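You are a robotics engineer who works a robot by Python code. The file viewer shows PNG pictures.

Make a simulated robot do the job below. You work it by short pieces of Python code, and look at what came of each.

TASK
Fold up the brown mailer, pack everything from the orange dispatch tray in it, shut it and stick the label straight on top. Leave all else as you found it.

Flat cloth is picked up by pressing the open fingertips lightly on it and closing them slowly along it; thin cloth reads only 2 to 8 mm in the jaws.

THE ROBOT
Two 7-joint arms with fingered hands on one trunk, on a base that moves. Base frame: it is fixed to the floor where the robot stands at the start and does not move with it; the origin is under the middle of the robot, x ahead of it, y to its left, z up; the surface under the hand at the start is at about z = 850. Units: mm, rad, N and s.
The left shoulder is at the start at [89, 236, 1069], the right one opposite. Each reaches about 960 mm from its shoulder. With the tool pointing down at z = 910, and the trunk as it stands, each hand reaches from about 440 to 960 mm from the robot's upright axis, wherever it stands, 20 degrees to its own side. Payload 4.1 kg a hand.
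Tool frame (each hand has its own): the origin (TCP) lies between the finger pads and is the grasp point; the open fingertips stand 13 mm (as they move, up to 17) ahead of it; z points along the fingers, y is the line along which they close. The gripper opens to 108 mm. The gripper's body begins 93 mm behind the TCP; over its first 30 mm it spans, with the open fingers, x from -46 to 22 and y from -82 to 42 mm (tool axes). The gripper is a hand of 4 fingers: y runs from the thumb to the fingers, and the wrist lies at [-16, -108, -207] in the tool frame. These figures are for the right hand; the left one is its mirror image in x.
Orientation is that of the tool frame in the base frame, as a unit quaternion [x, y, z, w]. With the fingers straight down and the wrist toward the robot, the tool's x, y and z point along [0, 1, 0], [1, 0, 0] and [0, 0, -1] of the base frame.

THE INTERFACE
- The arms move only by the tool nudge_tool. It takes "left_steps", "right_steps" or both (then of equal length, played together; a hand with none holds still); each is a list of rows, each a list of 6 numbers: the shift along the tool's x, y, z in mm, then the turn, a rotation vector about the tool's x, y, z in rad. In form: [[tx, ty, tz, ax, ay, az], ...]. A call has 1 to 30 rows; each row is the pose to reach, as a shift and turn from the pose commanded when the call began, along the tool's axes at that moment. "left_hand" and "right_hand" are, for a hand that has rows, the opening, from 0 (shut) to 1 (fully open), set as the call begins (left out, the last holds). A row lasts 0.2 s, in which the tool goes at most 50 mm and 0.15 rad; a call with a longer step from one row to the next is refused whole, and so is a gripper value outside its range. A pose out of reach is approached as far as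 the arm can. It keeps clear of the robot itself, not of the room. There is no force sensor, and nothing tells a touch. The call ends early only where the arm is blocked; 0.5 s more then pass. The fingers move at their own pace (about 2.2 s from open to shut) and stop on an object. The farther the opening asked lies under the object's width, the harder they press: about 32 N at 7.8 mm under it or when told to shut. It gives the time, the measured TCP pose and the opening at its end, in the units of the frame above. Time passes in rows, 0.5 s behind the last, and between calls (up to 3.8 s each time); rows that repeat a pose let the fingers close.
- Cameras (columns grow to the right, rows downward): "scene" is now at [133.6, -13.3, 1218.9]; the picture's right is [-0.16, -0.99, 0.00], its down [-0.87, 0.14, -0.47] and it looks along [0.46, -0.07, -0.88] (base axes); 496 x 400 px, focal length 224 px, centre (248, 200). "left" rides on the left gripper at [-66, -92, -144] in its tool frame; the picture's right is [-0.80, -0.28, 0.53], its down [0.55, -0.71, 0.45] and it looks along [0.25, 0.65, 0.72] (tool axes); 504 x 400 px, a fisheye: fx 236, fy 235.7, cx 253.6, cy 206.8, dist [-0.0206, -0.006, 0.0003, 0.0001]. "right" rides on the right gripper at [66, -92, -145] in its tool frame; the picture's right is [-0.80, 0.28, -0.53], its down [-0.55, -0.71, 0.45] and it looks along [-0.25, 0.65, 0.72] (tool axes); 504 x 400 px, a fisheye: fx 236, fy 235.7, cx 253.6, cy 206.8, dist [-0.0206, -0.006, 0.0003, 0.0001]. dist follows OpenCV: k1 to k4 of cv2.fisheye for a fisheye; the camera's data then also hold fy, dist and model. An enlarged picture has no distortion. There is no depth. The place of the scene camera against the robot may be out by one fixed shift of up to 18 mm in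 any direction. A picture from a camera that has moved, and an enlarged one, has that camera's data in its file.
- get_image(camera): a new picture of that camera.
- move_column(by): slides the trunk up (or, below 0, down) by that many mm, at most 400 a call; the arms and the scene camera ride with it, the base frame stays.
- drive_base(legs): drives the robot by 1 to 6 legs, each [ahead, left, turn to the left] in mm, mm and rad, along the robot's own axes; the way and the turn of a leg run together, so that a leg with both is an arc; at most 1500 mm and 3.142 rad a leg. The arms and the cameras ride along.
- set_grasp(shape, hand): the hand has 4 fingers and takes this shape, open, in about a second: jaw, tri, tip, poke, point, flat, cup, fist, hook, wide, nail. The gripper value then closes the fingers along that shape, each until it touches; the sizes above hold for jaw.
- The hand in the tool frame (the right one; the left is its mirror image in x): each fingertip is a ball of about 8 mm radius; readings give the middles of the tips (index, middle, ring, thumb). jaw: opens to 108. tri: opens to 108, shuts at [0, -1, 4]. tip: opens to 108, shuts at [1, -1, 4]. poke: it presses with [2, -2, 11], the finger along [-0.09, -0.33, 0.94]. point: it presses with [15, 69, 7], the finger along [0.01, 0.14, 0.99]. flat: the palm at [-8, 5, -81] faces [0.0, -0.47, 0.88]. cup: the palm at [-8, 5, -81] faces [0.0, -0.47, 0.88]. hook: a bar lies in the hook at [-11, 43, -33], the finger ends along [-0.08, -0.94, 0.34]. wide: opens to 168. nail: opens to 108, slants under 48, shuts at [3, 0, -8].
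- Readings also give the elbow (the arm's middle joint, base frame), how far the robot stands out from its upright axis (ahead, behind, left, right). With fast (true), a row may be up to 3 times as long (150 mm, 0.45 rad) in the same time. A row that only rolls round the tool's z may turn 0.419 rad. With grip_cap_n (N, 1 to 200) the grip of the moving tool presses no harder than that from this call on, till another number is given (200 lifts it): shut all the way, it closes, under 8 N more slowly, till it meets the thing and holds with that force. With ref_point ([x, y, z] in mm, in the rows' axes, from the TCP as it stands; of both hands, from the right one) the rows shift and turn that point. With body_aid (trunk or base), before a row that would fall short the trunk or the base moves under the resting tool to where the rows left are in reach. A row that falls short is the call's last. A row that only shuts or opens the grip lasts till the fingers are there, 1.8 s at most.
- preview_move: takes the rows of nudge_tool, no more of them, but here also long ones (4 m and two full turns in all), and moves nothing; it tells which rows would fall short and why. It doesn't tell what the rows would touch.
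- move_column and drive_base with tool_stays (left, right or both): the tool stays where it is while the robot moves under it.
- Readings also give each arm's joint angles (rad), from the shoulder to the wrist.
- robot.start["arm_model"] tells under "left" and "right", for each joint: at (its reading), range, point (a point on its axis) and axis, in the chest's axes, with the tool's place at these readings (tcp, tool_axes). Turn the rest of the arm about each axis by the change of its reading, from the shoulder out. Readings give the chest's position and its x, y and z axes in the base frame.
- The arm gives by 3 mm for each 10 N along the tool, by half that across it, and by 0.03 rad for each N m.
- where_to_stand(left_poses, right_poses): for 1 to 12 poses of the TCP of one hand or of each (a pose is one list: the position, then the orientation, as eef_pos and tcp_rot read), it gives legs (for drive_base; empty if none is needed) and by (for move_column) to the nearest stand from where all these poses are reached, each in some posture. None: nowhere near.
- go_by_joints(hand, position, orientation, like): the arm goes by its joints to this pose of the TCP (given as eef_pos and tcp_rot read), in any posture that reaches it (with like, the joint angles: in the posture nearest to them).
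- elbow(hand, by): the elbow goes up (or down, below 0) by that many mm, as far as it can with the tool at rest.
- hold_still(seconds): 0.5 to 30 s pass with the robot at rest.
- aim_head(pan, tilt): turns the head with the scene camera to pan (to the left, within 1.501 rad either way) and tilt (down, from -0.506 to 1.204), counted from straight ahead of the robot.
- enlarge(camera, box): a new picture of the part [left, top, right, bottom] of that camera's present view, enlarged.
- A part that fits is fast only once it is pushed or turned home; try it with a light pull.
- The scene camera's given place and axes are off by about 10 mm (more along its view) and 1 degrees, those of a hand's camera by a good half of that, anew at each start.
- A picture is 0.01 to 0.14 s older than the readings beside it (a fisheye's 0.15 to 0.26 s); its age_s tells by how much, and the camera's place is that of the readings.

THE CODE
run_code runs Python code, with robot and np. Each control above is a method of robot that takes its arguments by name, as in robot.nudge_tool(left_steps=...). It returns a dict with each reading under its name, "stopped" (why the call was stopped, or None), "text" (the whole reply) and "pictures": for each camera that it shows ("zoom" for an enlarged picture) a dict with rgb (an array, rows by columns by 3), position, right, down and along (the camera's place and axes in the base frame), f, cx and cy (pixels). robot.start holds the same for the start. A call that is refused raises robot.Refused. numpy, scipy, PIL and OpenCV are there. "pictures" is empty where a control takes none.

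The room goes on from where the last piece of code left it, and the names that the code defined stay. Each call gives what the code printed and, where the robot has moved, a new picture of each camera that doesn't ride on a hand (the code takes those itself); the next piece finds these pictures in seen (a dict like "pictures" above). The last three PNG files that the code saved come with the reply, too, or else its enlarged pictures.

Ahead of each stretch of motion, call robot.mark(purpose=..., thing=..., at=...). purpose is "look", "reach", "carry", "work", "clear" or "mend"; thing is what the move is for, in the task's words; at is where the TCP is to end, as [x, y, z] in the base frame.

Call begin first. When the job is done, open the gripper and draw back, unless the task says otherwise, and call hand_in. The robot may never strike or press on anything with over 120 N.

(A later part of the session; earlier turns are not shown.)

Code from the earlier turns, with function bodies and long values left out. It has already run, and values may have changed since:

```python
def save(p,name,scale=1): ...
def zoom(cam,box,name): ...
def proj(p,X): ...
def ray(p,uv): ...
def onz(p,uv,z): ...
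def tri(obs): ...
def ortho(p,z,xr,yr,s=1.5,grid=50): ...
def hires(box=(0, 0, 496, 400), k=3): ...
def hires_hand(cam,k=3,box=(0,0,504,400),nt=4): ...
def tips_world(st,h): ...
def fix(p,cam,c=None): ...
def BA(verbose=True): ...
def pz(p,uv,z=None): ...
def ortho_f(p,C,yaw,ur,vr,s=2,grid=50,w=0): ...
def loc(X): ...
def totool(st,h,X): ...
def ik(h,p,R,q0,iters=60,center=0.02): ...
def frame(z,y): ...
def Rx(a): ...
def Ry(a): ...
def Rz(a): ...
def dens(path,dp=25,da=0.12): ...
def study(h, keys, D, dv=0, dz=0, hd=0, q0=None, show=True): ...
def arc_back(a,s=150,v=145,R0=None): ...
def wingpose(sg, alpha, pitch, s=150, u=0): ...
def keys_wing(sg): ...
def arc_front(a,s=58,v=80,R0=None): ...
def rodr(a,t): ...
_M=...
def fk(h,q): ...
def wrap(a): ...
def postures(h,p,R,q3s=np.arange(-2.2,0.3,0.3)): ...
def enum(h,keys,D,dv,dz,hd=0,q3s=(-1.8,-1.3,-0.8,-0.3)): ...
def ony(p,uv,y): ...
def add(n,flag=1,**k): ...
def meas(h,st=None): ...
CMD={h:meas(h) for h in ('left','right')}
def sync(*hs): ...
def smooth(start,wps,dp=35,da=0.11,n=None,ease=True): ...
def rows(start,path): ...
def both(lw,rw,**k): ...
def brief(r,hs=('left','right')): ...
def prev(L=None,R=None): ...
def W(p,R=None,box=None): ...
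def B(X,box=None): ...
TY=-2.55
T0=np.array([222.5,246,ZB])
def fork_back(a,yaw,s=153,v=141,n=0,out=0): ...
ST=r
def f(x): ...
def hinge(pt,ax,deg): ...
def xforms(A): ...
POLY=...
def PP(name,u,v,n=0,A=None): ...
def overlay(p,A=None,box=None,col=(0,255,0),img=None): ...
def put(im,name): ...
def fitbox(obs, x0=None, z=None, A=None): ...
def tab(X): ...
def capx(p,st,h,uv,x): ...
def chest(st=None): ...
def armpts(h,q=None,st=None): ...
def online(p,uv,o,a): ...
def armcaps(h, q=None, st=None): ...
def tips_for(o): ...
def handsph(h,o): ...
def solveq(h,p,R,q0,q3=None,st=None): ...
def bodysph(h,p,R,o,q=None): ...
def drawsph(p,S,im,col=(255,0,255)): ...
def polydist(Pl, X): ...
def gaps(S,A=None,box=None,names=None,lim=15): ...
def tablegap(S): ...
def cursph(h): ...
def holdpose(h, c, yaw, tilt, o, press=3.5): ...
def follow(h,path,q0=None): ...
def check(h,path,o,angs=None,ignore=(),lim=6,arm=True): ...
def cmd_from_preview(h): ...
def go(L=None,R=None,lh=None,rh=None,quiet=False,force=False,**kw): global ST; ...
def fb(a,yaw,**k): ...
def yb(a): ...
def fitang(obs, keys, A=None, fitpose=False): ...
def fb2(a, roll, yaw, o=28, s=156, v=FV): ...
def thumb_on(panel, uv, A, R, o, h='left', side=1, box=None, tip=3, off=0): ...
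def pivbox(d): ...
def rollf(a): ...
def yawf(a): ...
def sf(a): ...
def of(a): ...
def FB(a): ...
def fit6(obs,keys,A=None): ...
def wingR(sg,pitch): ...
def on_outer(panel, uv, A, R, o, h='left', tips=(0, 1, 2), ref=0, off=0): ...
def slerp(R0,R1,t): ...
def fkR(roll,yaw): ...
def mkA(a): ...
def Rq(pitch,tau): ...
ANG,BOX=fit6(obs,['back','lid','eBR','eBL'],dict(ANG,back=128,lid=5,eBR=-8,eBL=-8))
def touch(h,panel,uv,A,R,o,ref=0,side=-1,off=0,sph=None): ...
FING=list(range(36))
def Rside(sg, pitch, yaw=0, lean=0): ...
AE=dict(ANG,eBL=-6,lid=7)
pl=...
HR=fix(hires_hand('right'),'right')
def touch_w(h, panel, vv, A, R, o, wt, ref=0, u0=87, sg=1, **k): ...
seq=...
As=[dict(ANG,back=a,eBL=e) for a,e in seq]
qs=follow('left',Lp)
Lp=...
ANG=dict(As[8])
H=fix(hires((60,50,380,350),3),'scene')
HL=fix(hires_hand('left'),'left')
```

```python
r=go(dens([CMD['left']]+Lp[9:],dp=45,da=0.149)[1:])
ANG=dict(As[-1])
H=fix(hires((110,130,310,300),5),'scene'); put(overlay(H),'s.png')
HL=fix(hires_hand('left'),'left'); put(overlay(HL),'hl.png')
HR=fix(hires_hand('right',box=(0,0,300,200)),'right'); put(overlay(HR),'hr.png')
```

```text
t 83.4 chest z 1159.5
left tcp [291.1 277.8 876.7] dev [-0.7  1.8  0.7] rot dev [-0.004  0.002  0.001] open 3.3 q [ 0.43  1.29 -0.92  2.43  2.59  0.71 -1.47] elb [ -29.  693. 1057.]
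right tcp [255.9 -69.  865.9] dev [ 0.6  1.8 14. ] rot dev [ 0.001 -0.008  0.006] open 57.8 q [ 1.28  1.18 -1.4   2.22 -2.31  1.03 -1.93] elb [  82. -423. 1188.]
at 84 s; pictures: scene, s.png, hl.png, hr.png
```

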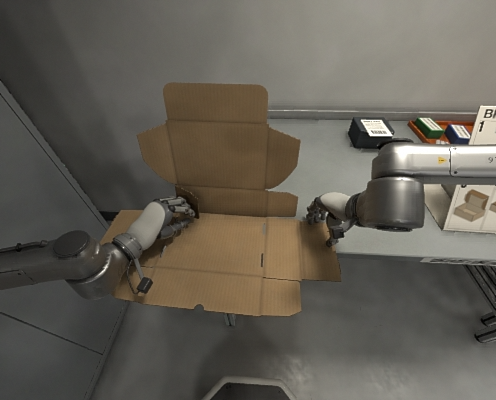

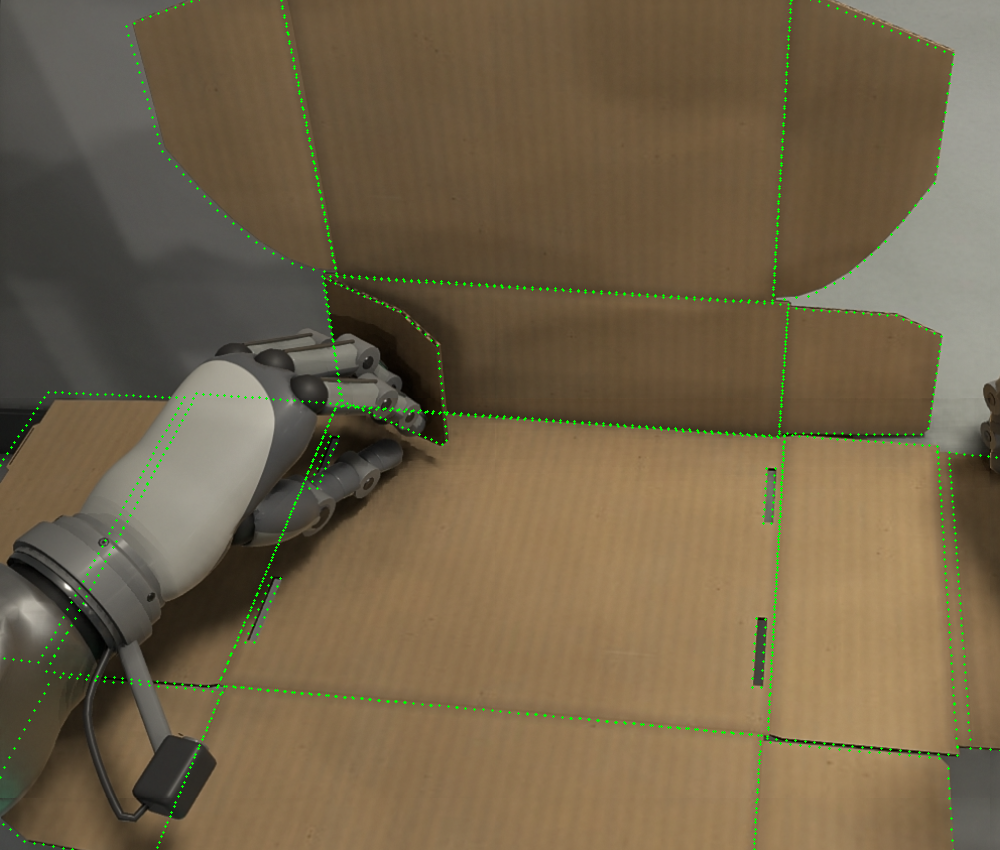

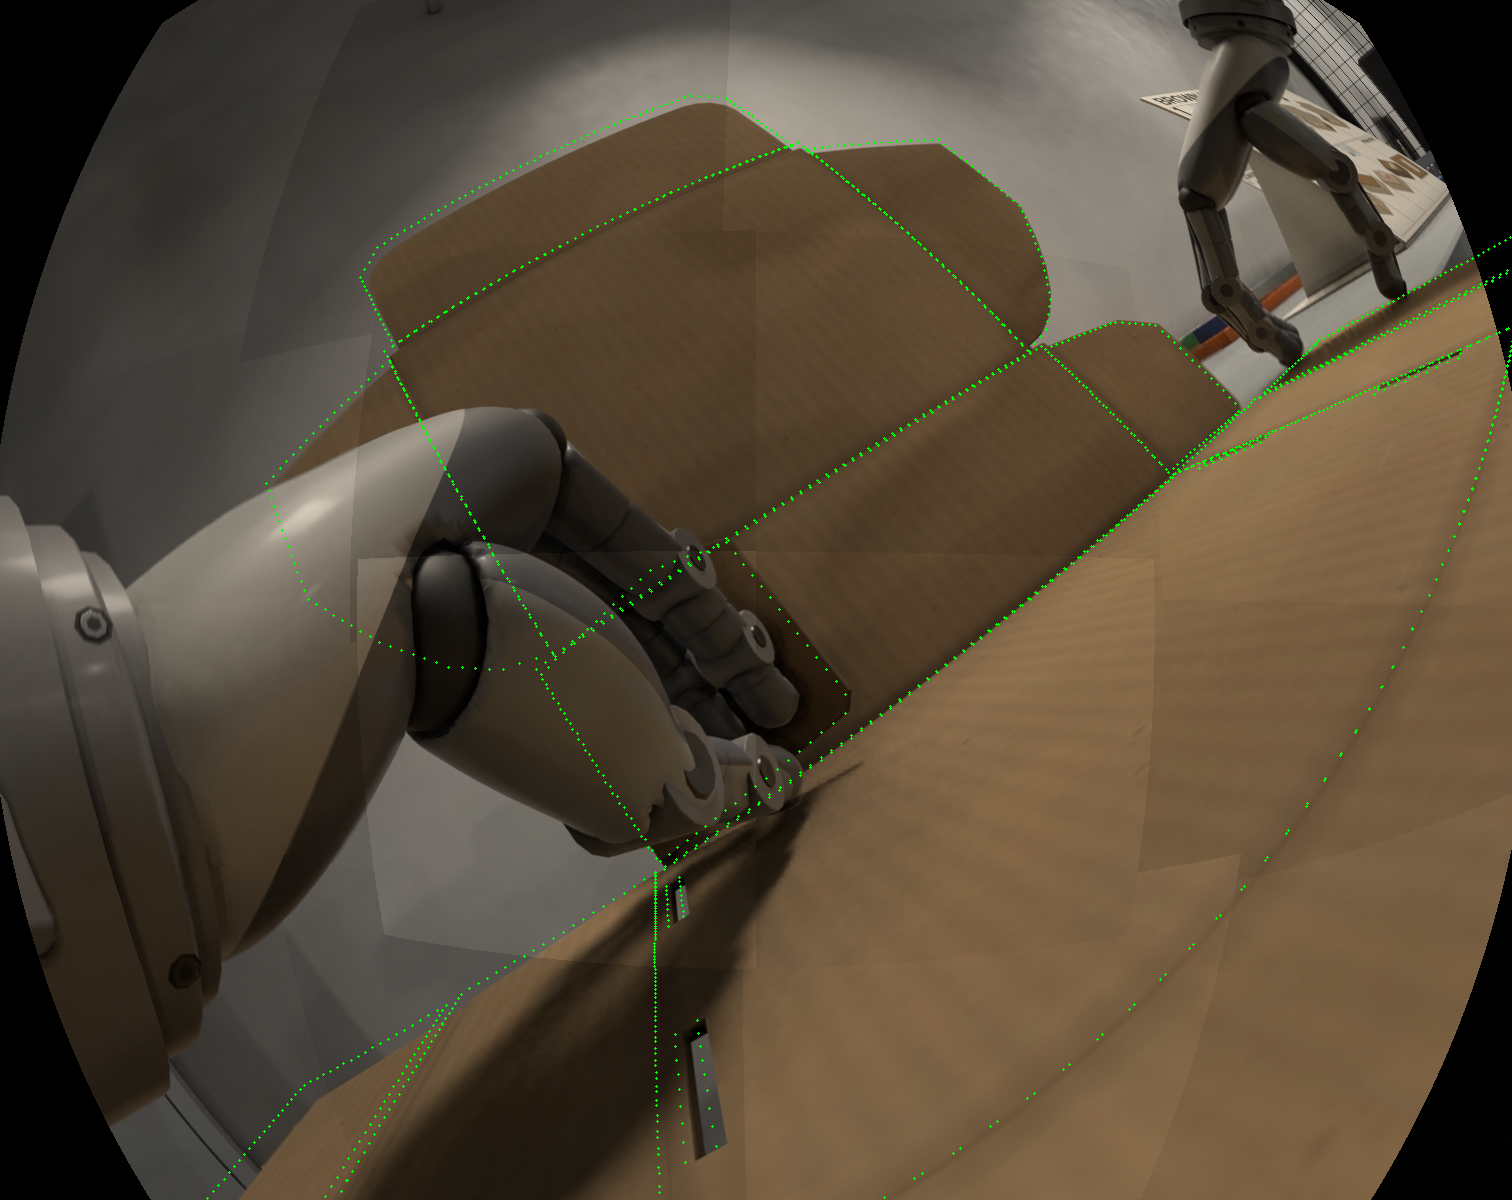

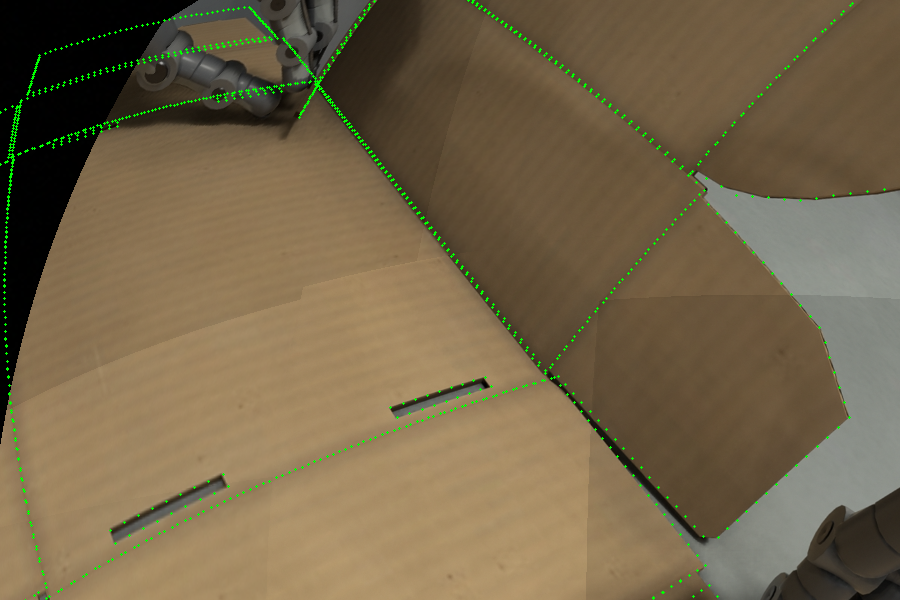

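```python
ANG.update(back=75,eBL=88)
hpL=holdpose('left',(14,-8),-50,0,90,press=-2.0)
p0=B(CMD['left'][0]); R0=Rz(-BOX[1])@CMD['left'][1]
Lp=smooth(CMD['left'],[W(p0+[-45,2,6],R0),W([-38,66,45],slerp(R0,hpL[1],0.35)),W([-18,18,45],slerp(R0,hpL[1],0.85)),W(hpL[0]+[-6,0,6],hpL[1]),W(*hpL)],dp=30,da=0.12)
os_=np.minimum(90,3+10*np.arange(1,len(Lp)+1))
check('left',Lp[3:],os_[3:],lim=12)
print([B(W(hpL[0]+hpL[1]@(t*[-1,1,1]))).round() for t in tips_for(90)],gaps(bodysph('left',*Lp[-1],90),lim=15))
prev(L=Lp)
robot.mark(purpose='reach',thing='brown mailer (its base)',at=Lp[-1][0].tolist())
r=go(Lp,lh=90/108)
H=fix(hires((60,50,380,350),3),'scene'); put(overlay(H),'s.png')
HR=fix(hires_hand('right',box=(0,0,300,200)),'right'); put(overlay(HR),'hr.png')
```

```text
left 9 rows; tight: {'base': (2.3, 0, 8), 'ik': (np.float64(-128.7), 0, 1), 'table': (3.8, 0, 8), 'back': (11.9, 24, 8)} | q end [ 2.2   0.55 -2.54  2.31  2.83  0.51 -0.52] elbow y 339.0 713.0
[array([ 41., -54.,  11.]), array([ 56., -42.,  11.]), array([ 70., -31.,  15.]), array([-15.,  37.,  12.])] {'base': (2.3, 0), 'back': (11.9, 24)}
left hand would fall short: row 3, 4, 5, 6, 7, 8, 9, 10, 11, 12 (row 3: joint 4, 5 at its end (1 is at the shoulder); short by 18.0 mm and 0.052 rad; another posture of the arm reaches the last pose; with body_aid the robot looks for a place from which the rows are in reach)
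left fingertips at the last pose, as now bent (base frame): [[247.0, 178.0, 864.0], [262.0, 189.0, 865.0], [277.0, 198.0, 869.0], [241.0, 199.0, 865.0]]
left hand would fall short: row 3, 4, 5, 6, 7, 8, 9, 10, 11, 12 (row 3: joint 4, 5 at its end (1 is at the shoulder); short by 18.0 mm and 0.052 rad; another posture of the arm reaches the last pose; with body_aid the robot looks for a place from which the rows are in reach)
left fingertips at the last pose, as now bent (base frame): [[247.0, 178.0, 864.0], [262.0, 189.0, 865.0], [277.0, 198.0, 869.0], [241.0, 199.0, 865.0]]
Traceback (most recent call last):
  File "code65", line 11, in <module>
    r=go(Lp,lh=90/108)
  File "code35", line 18, in go
    if 'every row is in reach' not in t or 'short' in t: print(t); raise RuntimeError('would fall short')
                                                                   ^^^^^^^^^^^^^^^^^^^^^^^^^^^^^^^^^^^^^^
RuntimeError: would fall short
at 84 s; pictures: scene
```

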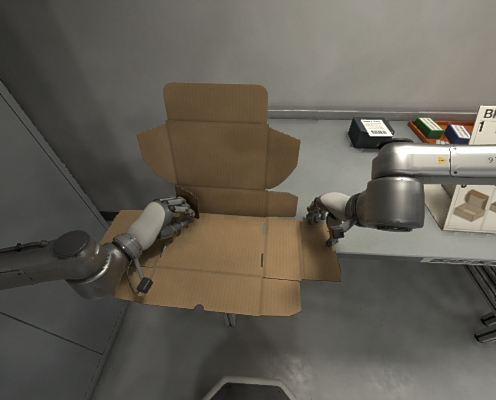

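```python
def ok(L=None,R=None):
    a={}
    def thin(p): return p if len(p)<=30 else [p[int(i)] for i in np.linspace(0,len(p)-1,30)]
    if L: a['left_steps']=rows(CMD['left'],thin(L))
    if R: a['right_steps']=rows(CMD['right'],thin(R))
    t=robot.preview_move(**a)['text'].split('\n')[0]
    return 'OK' if t.startswith('every row') else t[:230]
cands={}
for y1,pi1 in ((45,45),(30,50),(20,60),(65,60),(80,60)):
  for yf in (-50,-70,-30):
    hp=holdpose('left',(14,-8),yf,0,90,press=-2.0)
    R1=Rside(1,pi1,y1)
    P=smooth(CMD['left'],[W([12,98,27],slerp(R0,R1,0.7)),W([-28,85,40],R1),W([-18,25,45],slerp(R1,hp[1],0.75)),W(hp[0]+[-6,0,6],hp[1]),W(*hp)],dp=30,da=0.12)
    cands[(y1,pi1,yf)]=P; print(y1,pi1,yf,len(P),ok(L=P))
```

```text
45 45 -50 12 left hand would fall short: row 7, 8 (row 7: joint 4, 5 at its end (1 is at the shoulder); short by 6.0 mm and 0.052 rad; another posture of the arm reaches the last pose; with body_aid the robot looks for a place from which the r
45 45 -70 13 OK
45 45 -30 13 left hand would fall short: row 6, 7, 8, 9, 10, 11, 12, 13 (row 6: joint 4, 5 at its end (1 is at the shoulder); short by 3.0 mm and 0.035 rad; another posture of the arm reaches the last pose; with body_aid the robot looks for a 
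30 50 -50 13 OK
30 50 -70 13 OK
30 50 -30 15 OK
20 60 -50 15 OK
20 60 -70 14 OK
20 60 -30 16 OK
65 60 -50 11 left hand would fall short: row 3, 4, 5, 6, 7, 8, 9 (row 3: joint 4, 5 at its end (1 is at the shoulder); short by 26.0 mm and 0.07 rad; another posture of the arm reaches the last pose; with body_aid the robot looks for a place f
65 60 -70 13 left hand would fall short: row 3, 4, 5, 6, 7, 8, 9 (row 3: joint 4, 5 at its end (1 is at the shoulder); short by 27.0 mm and 0.07 rad; another posture of the arm reaches the last pose; with body_aid the robot looks for a place f
65 60 -30 10 left hand would fall short: row 3, 4, 5, 6, 7, 8, 9, 10 (row 3: joint 4, 5 at its end (1 is at the shoulder); short by 26.0 mm and 0.07 rad; another posture of the arm reaches the last pose; with body_aid the robot looks for a pla
80 60 -50 13 left hand would fall short: row 3, 4, 5, 6, 7, 8, 9, 10, 11, 12 (row 3: joint 4, 5 at its end (1 is at the shoulder); short by 22.0 mm and 0.122 rad; another posture of the arm reaches the last pose; with body_aid the robot looks 
80 60 -70 16 left hand would fall short: row 3, 4, 5, 6, 7, 8, 9, 10, 11, 12, 13 (row 3: joint 4, 5 at its end (1 is at the shoulder); short by 20.0 mm and 0.105 rad; another posture of the arm reaches the last pose; with body_aid the robot lo
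80 60 -30 11 left hand would fall short: row 3, 4, 5, 6, 7, 8, 9, 10, 11 (row 3: joint 4, 5 at its end (1 is at the shoulder); short by 23.0 mm and 0.122 rad; another posture of the arm reaches the last pose; with body_aid the robot looks for
at 84 s; pictures: scene
```

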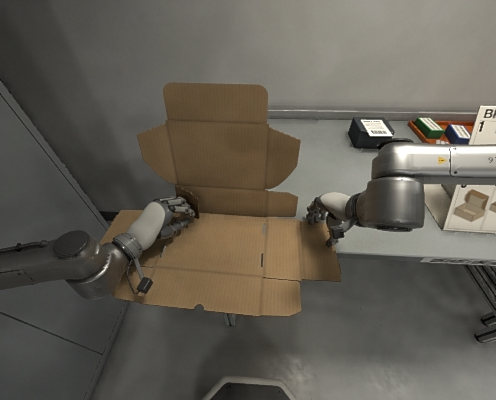

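```python
R1=Rside(1,52,30); hp=hpL
Lp=smooth(CMD['left'],[W([8,98,27],slerp(R0,R1,0.7)),W([-36,85,42],R1),W([-22,22,45],slerp(R1,hp[1],0.75)),W(hp[0]+[-6,0,6],hp[1]),W(*hp)],dp=30,da=0.12)
os_=np.minimum(90,3+10*np.arange(1,len(Lp)+1))
print([gaps(bodysph('left',*p,o),lim=6) for p,o in zip(Lp,os_)])
r=go(Lp,lh=90/108)
H=fix(hires((60,50,380,350),3),'scene'); put(overlay(H),'s.png')
HR=fix(hires_hand('right',box=(0,0,300,200)),'right'); put(overlay(HR),'hr.png')
HL=fix(hires_hand('left'),'left'); put(overlay(HL),'hl.png')
```

```text
[{'base': (2.5, 36), 'eBL': (-4.5, 33)}, {'base': (-0.5, 36), 'eBL': (-6.5, 32)}, {'base': (-2.7, 36), 'eBL': (-5.0, 32)}, {'base': (-4.0, 36), 'eBL': (0.9, 32), 'sL': (3.9, 37)}, {'base': (-1.1, 36), 'sL': (4.6, 36)}, {}, {}, {}, {}, {}, {}, {}, {'base': (2.3, 0)}]
t 87.1 chest z 1156.6
left tcp [247.3 190.7 870.1] dev [-1.4  0.3  2.4] rot dev [-0.005 -0.     0.002] open 89.6 q [ 2.22  0.57 -2.54  2.33  2.87  0.51 -0.55] elb [ 162.  343. 1410.]
right tcp [256.1 -68.8 866. ] dev [ 0.8  2.  14.1] rot dev [-0.002 -0.001  0.006] open 58.4 q [ 1.29  1.18 -1.4   2.22 -2.29  1.03 -1.93] elb [  82. -422. 1187.]
at 87 s; pictures: scene, s.png, hr.png, hl.png
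```

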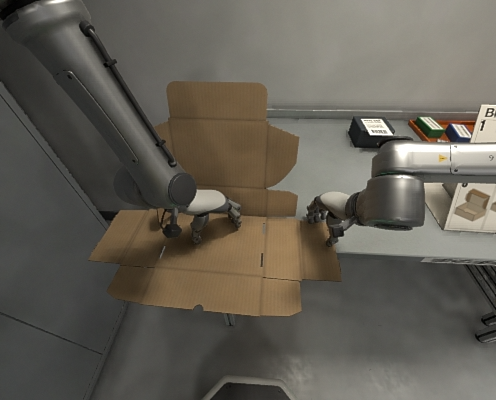

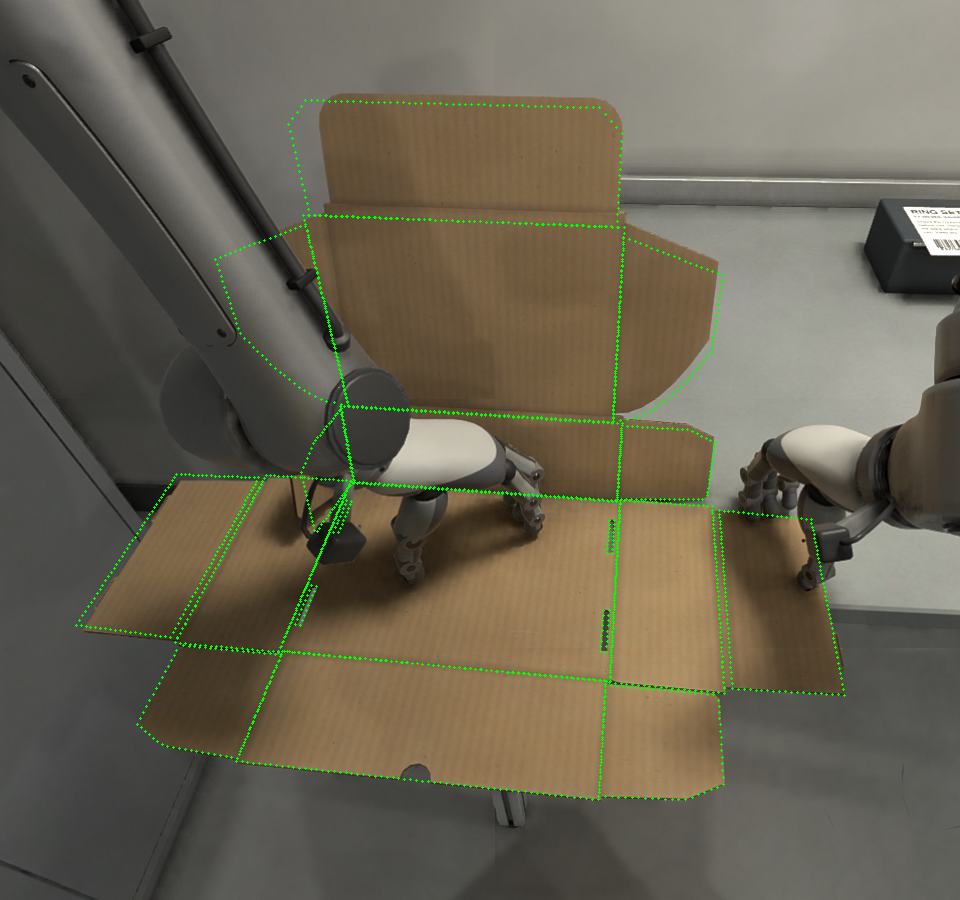

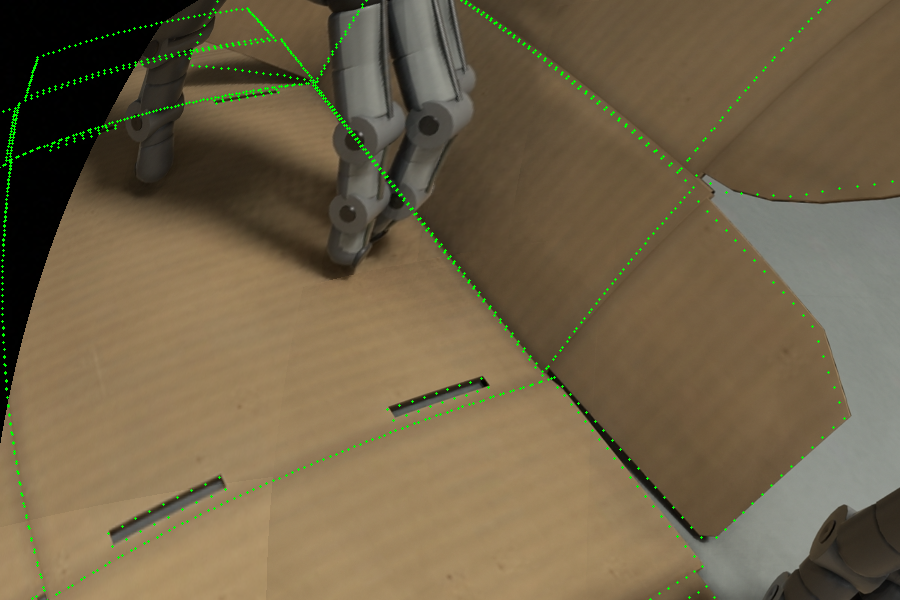

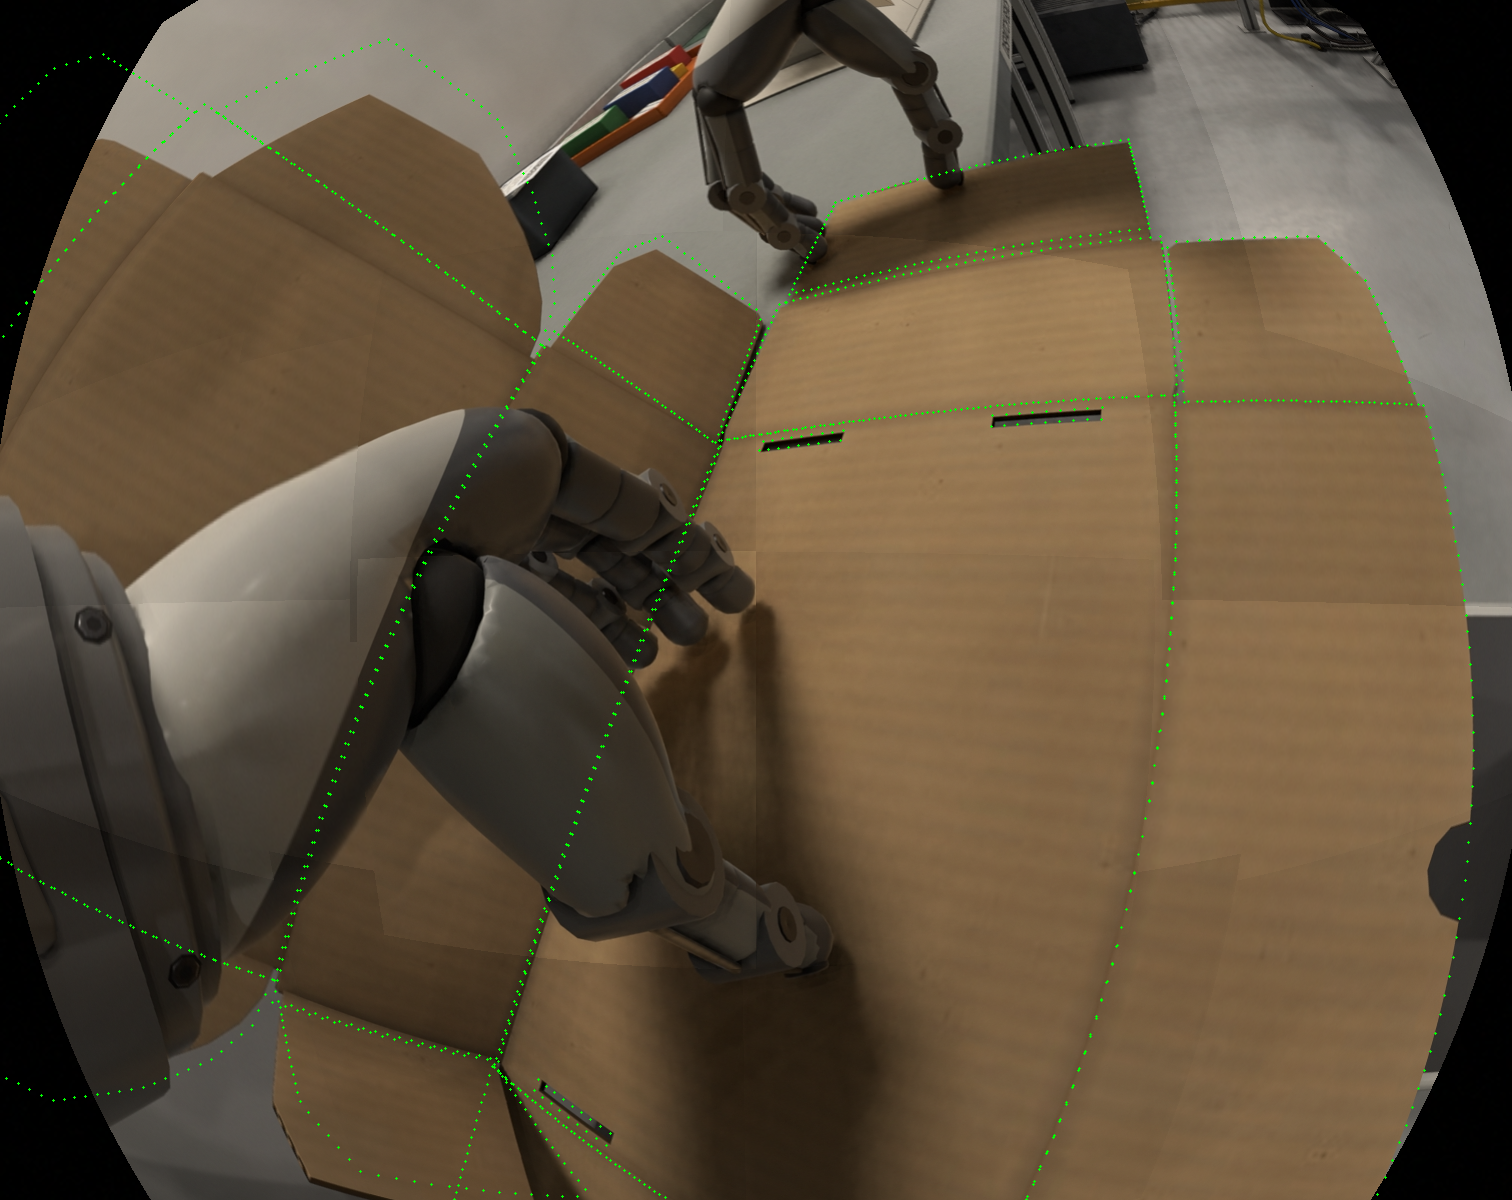

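```python
import inspect
import dis
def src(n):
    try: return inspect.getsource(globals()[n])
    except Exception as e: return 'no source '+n
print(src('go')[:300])
print({k:np.round(v,1).tolist() for k,v in POLY.items()})
for n in ['W','B','tab']:
    pass
print(ST.keys())
Hs=hires((0,0,496,400),3)
Hsf=fix(Hs,'scene')
put(overlay(Hsf),'s.png')
```

```text
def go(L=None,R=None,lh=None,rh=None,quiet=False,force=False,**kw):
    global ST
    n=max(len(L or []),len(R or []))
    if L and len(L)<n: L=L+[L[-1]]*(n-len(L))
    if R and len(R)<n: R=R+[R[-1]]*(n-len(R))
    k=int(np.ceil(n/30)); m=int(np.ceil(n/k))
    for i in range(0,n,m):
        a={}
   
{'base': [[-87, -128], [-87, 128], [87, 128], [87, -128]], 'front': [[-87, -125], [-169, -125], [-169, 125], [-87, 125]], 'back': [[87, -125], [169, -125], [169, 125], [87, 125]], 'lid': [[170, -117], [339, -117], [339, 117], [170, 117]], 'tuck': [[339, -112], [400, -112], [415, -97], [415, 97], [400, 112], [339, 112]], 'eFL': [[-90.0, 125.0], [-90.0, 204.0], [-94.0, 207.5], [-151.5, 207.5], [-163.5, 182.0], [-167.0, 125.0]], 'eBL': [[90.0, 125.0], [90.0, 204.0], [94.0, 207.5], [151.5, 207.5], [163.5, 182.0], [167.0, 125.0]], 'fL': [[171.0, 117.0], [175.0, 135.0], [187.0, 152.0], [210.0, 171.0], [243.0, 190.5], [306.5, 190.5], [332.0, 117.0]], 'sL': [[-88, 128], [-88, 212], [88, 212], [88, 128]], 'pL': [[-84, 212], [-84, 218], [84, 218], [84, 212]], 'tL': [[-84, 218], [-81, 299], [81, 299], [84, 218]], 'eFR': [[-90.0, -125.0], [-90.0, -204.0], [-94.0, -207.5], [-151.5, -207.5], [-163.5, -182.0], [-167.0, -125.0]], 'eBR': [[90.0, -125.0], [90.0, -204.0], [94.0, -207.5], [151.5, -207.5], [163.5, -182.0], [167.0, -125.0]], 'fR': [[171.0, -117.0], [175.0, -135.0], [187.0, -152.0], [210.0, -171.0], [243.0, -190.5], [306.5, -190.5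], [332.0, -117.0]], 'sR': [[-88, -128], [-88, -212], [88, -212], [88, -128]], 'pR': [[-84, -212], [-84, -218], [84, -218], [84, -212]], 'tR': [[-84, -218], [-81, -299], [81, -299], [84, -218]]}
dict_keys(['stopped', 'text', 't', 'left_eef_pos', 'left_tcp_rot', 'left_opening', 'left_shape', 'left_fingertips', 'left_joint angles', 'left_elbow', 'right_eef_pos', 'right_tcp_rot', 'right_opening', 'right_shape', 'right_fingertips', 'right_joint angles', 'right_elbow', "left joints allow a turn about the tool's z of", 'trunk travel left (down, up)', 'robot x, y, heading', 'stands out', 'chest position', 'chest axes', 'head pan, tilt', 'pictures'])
at 87 s; pictures: s.png
```

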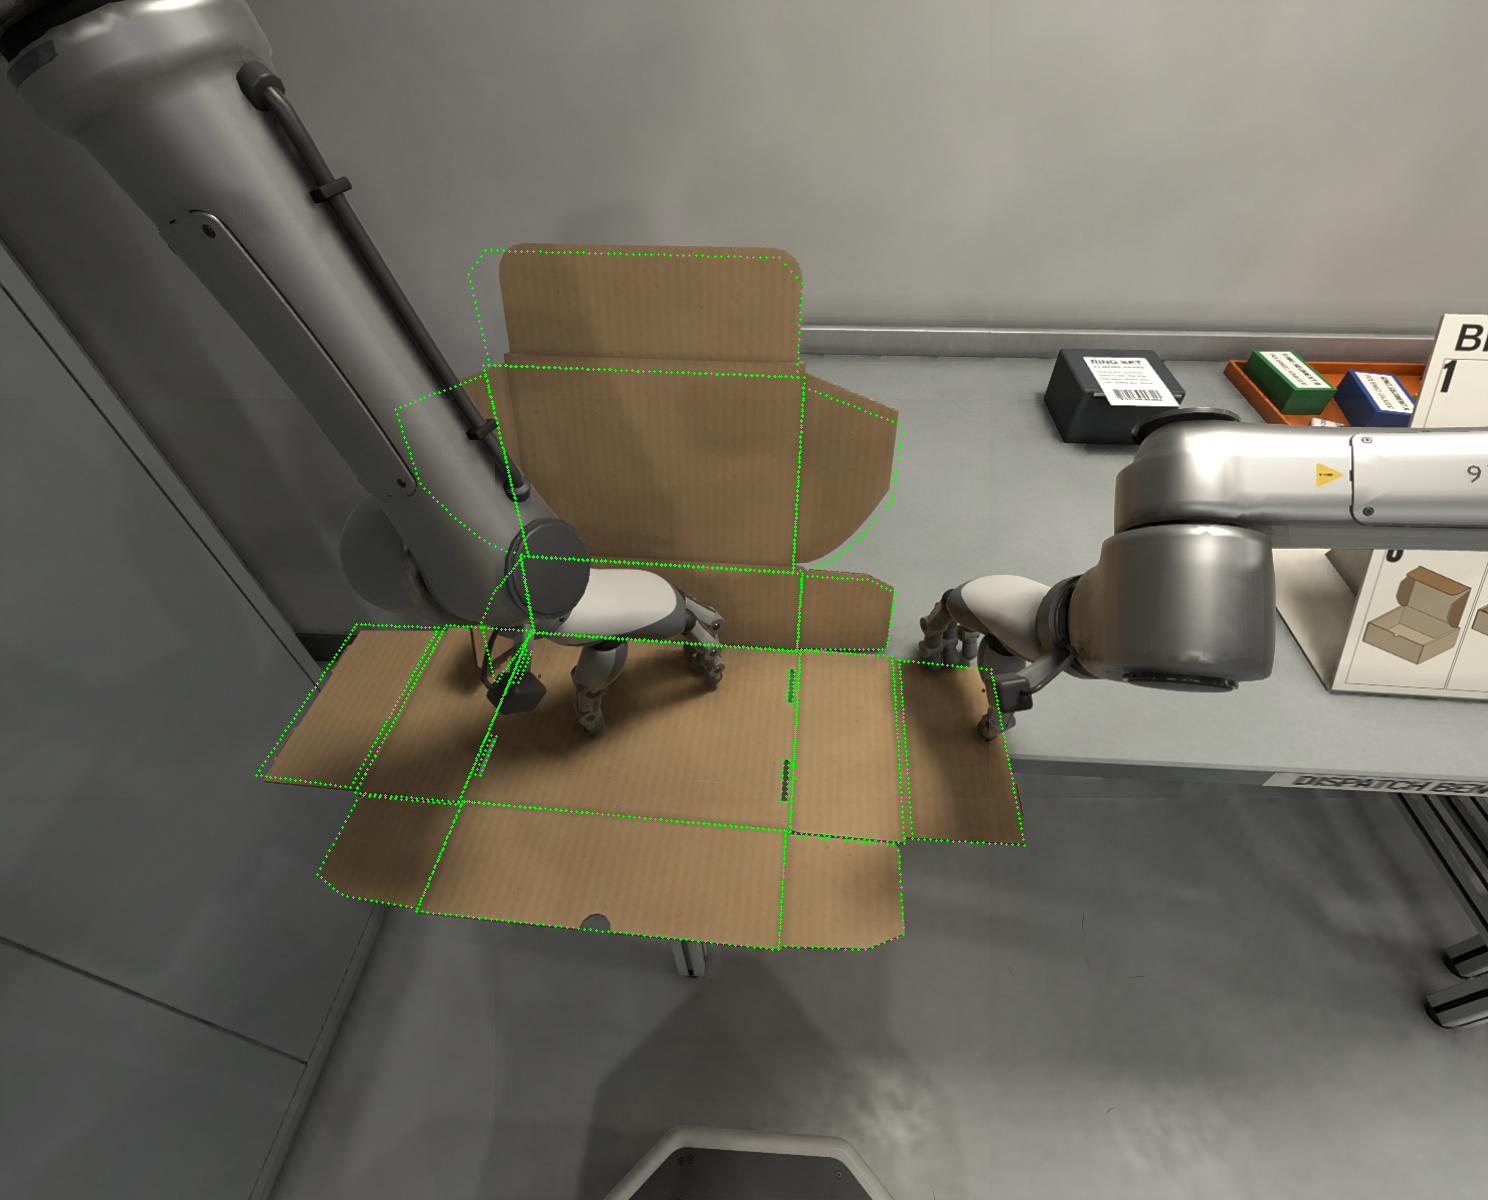

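```python
PL=fix(hires_hand('left',2),'left'); PR=fix(hires_hand('right',2),'right')
put(overlay(PL),'l.png'); put(overlay(PR),'r.png')
```

```text
at 87 s; pictures: l.png, r.png
```

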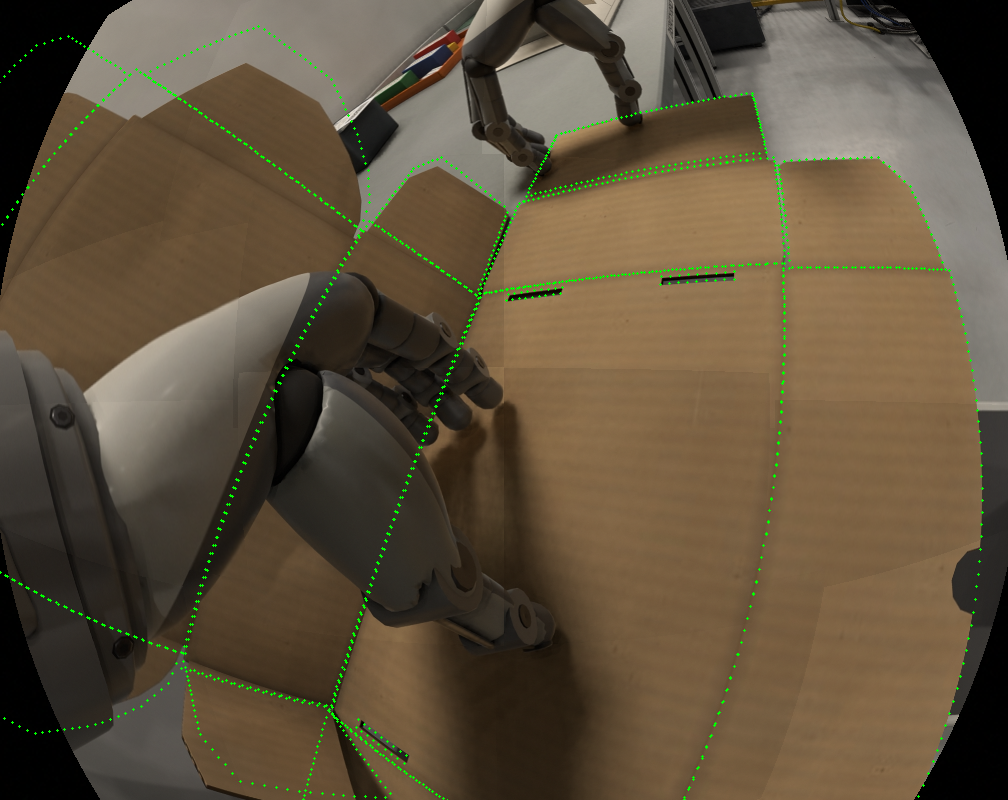

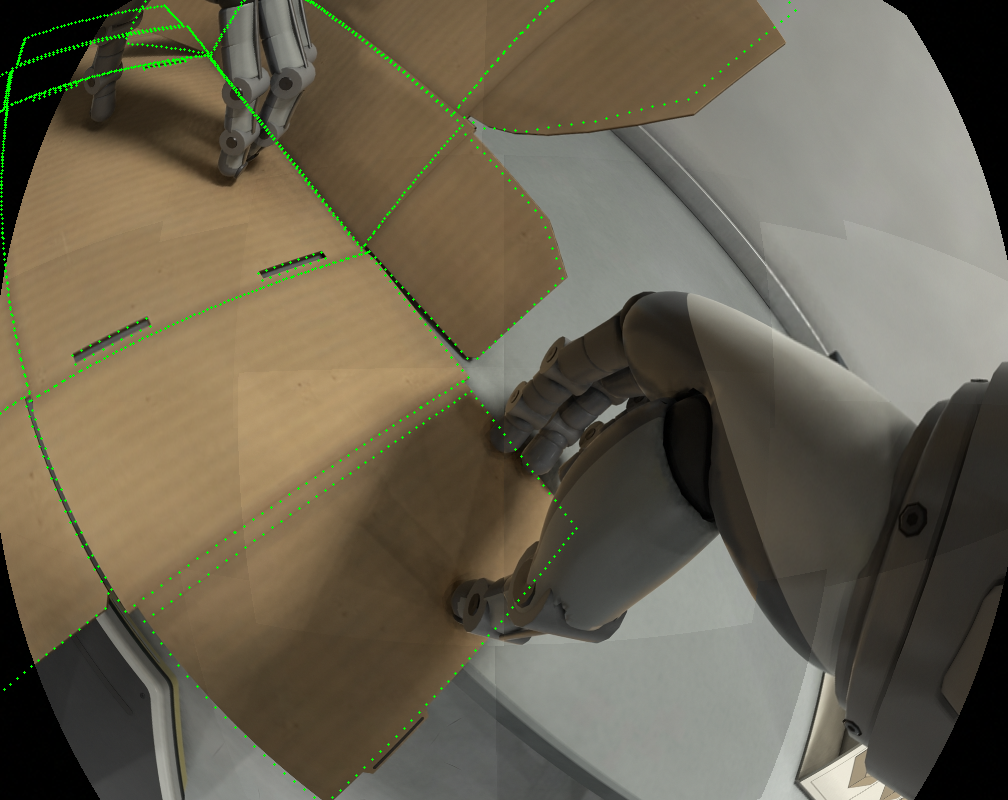

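```python
obs=[(PL,'eBL',(163.5,182),(183,752)),(PL,'eBL',(151.5,207.5),(207,785)),(PL,'back',(169,125),(184,659)),
(PL,'lid',(339,-117),(135,115)),(PL,'fR',(306.5,-190.5),(246,63)),(PL,'eBR',(151.5,-207.5),(437,166)),
(PR,'eBR',(151.5,-207.5),(567,277)),(PR,'fR',(243,-190.5),(695,115)),(PR,'fR',(306.5,-190.5),(785,44)),
(Hsf,'lid',(339,117),(505,354)),(Hsf,'lid',(339,-117),(805,364)),(Hsf,'fR',(306.5,-190.5),(898,410)),(Hsf,'eBR',(151.5,-207.5),(893,587))]
A,b=fitang(obs,['back','lid','eBL','eBR','fR'])
put(overlay(PL,A),'l.png')
```

```text
{'back': np.float64(68.9), 'lid': np.float64(2.2), 'eBL': np.float64(76.4), 'eBR': np.float64(-8.3), 'fR': np.float64(0.5)} [235.4 199.5 853. ] -4.74 res [ -1. -12.   2.   9.  -2.   2.  -1.  -0.  -1.  -1.  -2.   0.  -1.   2.  -3.   1.   1.   1.   1.  -1.   1.  -0.   1.   2.   1.   1.]
at 87 s; pictures: l.png
```

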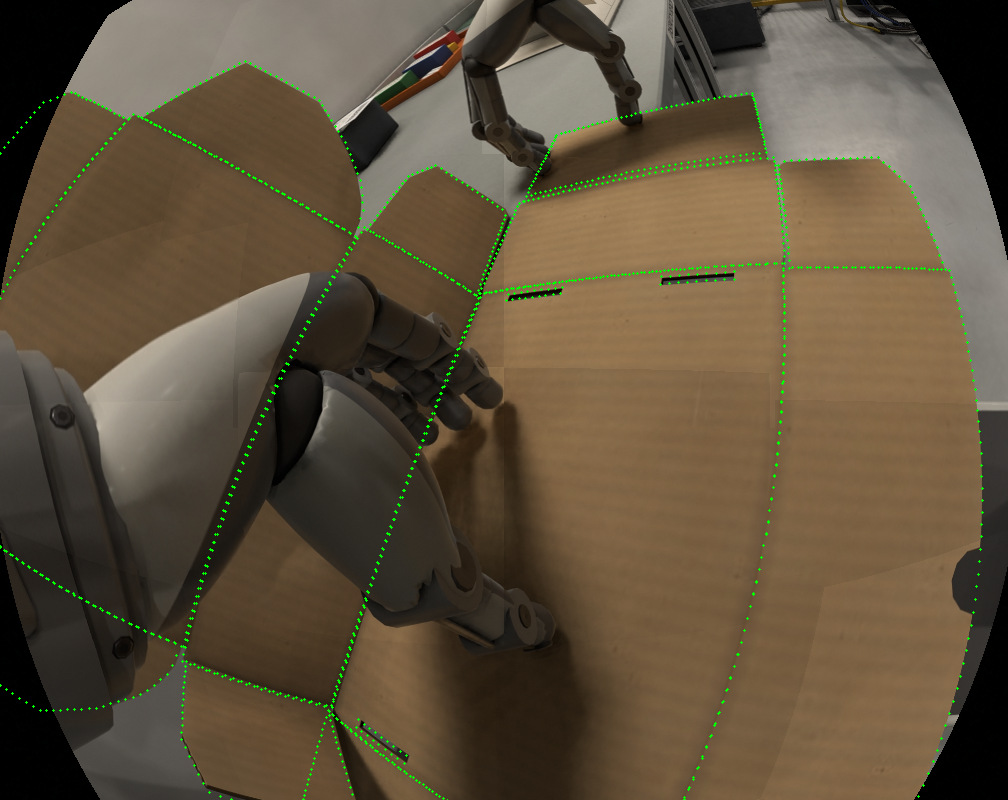

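```python
ANG.update({k:float(A[k]) for k in ['back','lid','eBL','eBR','fR']})
print('left gaps',gaps(cursph('left'),lim=25))
print([B(t).round(1) for t in tips_world(ST,'left')])
def untab(a,b): return T0+Rz(TY)@np.array([a,b,0.])
d=Rz(BOX[1]-22)@np.array([1,0,0.])
BOX1=[BOX[0]+d*100,BOX[1]]; print(BOX1,tab(BOX1[0]))
def frontpose(a,psi,s=55,v=-50,lag=0):
    # right hand pinching the front wall (box frame); psi: approach turned to the left
    Rw=Ry(a); R=Ry(a-lag)@Rz(psi)@frame([1,0,0],[0,0,1])
    return np.array([-87,0,-.7])+Rw@np.array([-s,v,0]),R
def penum(h,keys,q3s=(-1.8,-1.3,-0.8,-0.3),st=None,shift=(0,0,0)):
    c,Ac=chest(st); c=c+np.array(shift)
    for p,R in keys:
        o=postures(h,Ac.T@(p-c),Ac.T@R,q3s); print(np.round(p),'wr',(p+R@_M[h]['wt']).round())
        for a,b in zip(o[::2],o[1::2]): print('    ',a[0].round(1),'%.2f'%a[1],b[0][4:].round(1),'%.2f'%b[1],'elb',(Ac@a[2]+c).round())
for psi in (25,45):
    print('psi',psi)
    penum('right',[W(*frontpose(a,psi),box=BOX1) for a in (0,45,85,120)])
```

```text
left gaps {'base': (4.7, 36), 'back': (15.2, 24)}
[array([ 40.2, -54.1,  13.7]), array([ 54.2, -41.5,  13.4]), array([ 68.6, -30.5,  16.3]), array([-17.7,  35.8,  14.7])]
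[array([324.698, 154.537, 853.   ]), np.float64(-4.741663347471112)] [106.2 -86.8]
psi 25
[179. 116. 852.] wr [ -9.  30. 744.]
     [ 0.5  0.5 -1.8  1.9  1.3  1.6 -1.2] 0.36 [-1.9 -1.6  1.9] 0.36 elb [ -15. -291.  851.]
     [ 0.   0.4 -1.3  1.9  0.9  1.1 -1.1] 0.63 [-2.2 -1.1  2.1] 0.63 elb [-169. -263.  797.]
     [-0.4  0.1 -0.8  1.9  0.1  0.7 -0.4] 0.45 [-3.  -0.7  2.7] -0.15 elb [-310. -117.  792.]
     [-0.7 -0.6 -0.3  1.9 -1.1  1.   0.6] -0.21 [ 2.  -1.  -2.5] -0.21 elb [-307.  113.  882.]
[195. 115. 891.] wr [-17.  30. 942.]
     [ 0.7  0.6 -1.8  2.4  2.2  1.8 -1.3] 0.07 [-1.  -1.8  1.8] 0.07 elb [  68. -296.  914.]
     [ 0.1  0.4 -1.3  2.4  2.1  1.3 -1.8] 0.08 [-1.  -1.3  1.3] 0.08 elb [-122. -258.  801.]
     [-0.7 -0.5 -0.8  2.4  3.1  0.6  2.8] -0.22 [-0.1 -0.6 -0.4] -0.10 elb [-343.   96.  884.]
[229. 112. 907.] wr [  97.   21. 1078.]
     [ 1.4  0.8 -1.8  2.4 -2.9  1.4 -0.7] -0.05 [ 0.2 -1.4  2.4] 0.08 elb [ 175. -301. 1148.]
     [ 0.9  0.6 -1.3  2.4 -2.9  1.6 -1.2] -0.07 [ 0.2 -1.6  1.9] 0.08 elb [ 118. -302.  979.]
     [ 0.4  0.1 -0.8  2.4  3.1  1.8 -2. ] -0.22 [-0.1 -1.8  1.1] 0.10 elb [ -18. -151.  810.]
[261. 110. 900.] wr [ 249.    8. 1111.]
     [ 1.6  0.8 -1.8  2.  -1.9  0.7 -1.2] 0.50 [ 1.3 -0.7  1.9] 0.50 elb [ 173. -303. 1217.]
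     [ 1.2  0.8 -1.3  2.  -2.   1.1 -1.3] 0.50 [ 1.1 -1.1  1.8] 0.50 elb [ 156. -316. 1082.]
     [ 0.8  0.4 -0.8  2.  -2.2  1.7 -1.5] 0.36 [ 0.9 -1.7  1.6] 0.36 elb [ 112. -244.  932.]
     [ 0.6 -0.2 -0.3  2.  -2.8  2.2 -2.1] -0.18 [ 0.3 -2.2  1. ] -0.18 elb [ 37. -43. 852.]
psi 45
[179. 116. 852.] wr [ 32. -30. 744.]
     [ 0.5  0.7 -1.8  1.9  1.2  1.4 -0.9] 0.56 [-2.  -1.4  2.3] 0.56 elb [   2. -334.  888.]
     [ 0.1  0.6 -1.3  1.9  0.8  1.  -0.7] 0.63 [-2.3 -1.   2.5] 0.54 elb [-129. -315.  826.]
     [-0.2  0.2 -0.8  1.9  0.   0.7 -0. ] 0.64 [-3.1 -0.7  3.1] -0.23 elb [-258. -198.  786.]
     [-0.5 -0.3 -0.3  1.9 -1.1  1.   0.9] 0.06 [ 2.1 -1.  -2.2] 0.06 elb [-295.   17.  818.]
[195. 115. 891.] wr [ 11. -28. 910.]
     [ 0.7  0.8 -1.8  2.4  2.   1.4 -0.9] 0.11 [-1.1 -1.4  2.2] 0.11 elb [  43. -362.  946.]
     [ 0.2  0.7 -1.3  2.4  2.1  0.9 -1.3] 0.12 [-1.1 -0.9  1.9] 0.12 elb [ -99. -342.  848.]
     [-0.3  0.2 -0.8  2.4  2.8  0.5 -2.3] 0.11 [-0.4 -0.5  0.8] 0.14 elb [-269. -169.  784.]
[229. 112. 907.] wr [  97.  -35. 1032.]
     [ 1.2  0.9 -1.8  2.5  3.   1.1 -0.5] -0.09 [-0.2 -1.1  2.6] 0.06 elb [ 128. -364. 1103.]
     [ 0.7  0.8 -1.3  2.4  3.1  1.2 -1. ] -0.25 [-0.  -1.2  2.1] 0.07 elb [  59. -364.  966.]
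     [ 0.3  0.4 -0.8  2.4 -3.   1.3 -1.7] -0.18 [ 0.1 -1.3  1.4] 0.09 elb [ -53. -246.  815.]
     [-0.  -0.6 -0.3  2.4  3.1  1.6 -2.9] -0.22 [-0.1 -1.6  0.3] -0.22 elb [-155.   99.  851.]
[261. 110. 900.] wr [ 222.  -45. 1071.]
     [ 1.4  1.  -1.8  2.1 -2.3  0.5 -0.8] 0.38 [ 0.8 -0.5  2.4] 0.38 elb [ 143. -354. 1183.]
     [ 1.   0.9 -1.3  2.1 -2.2  0.8 -1.1] 0.39 [ 0.9 -0.8  2. ] 0.39 elb [ 113. -365. 1058.]
     [ 0.6  0.6 -0.8  2.1 -2.3  1.3 -1.4] 0.40 [ 0.9 -1.3  1.8] 0.40 elb [  64. -299.  913.]
     [ 0.4 -0.1 -0.3  2.1 -2.6  1.9 -1.9] 0.11 [ 0.5 -1.9  1.3] 0.11 elb [ -1. -89. 821.]
at 87 s; pictures: none, as the robot has not moved
```

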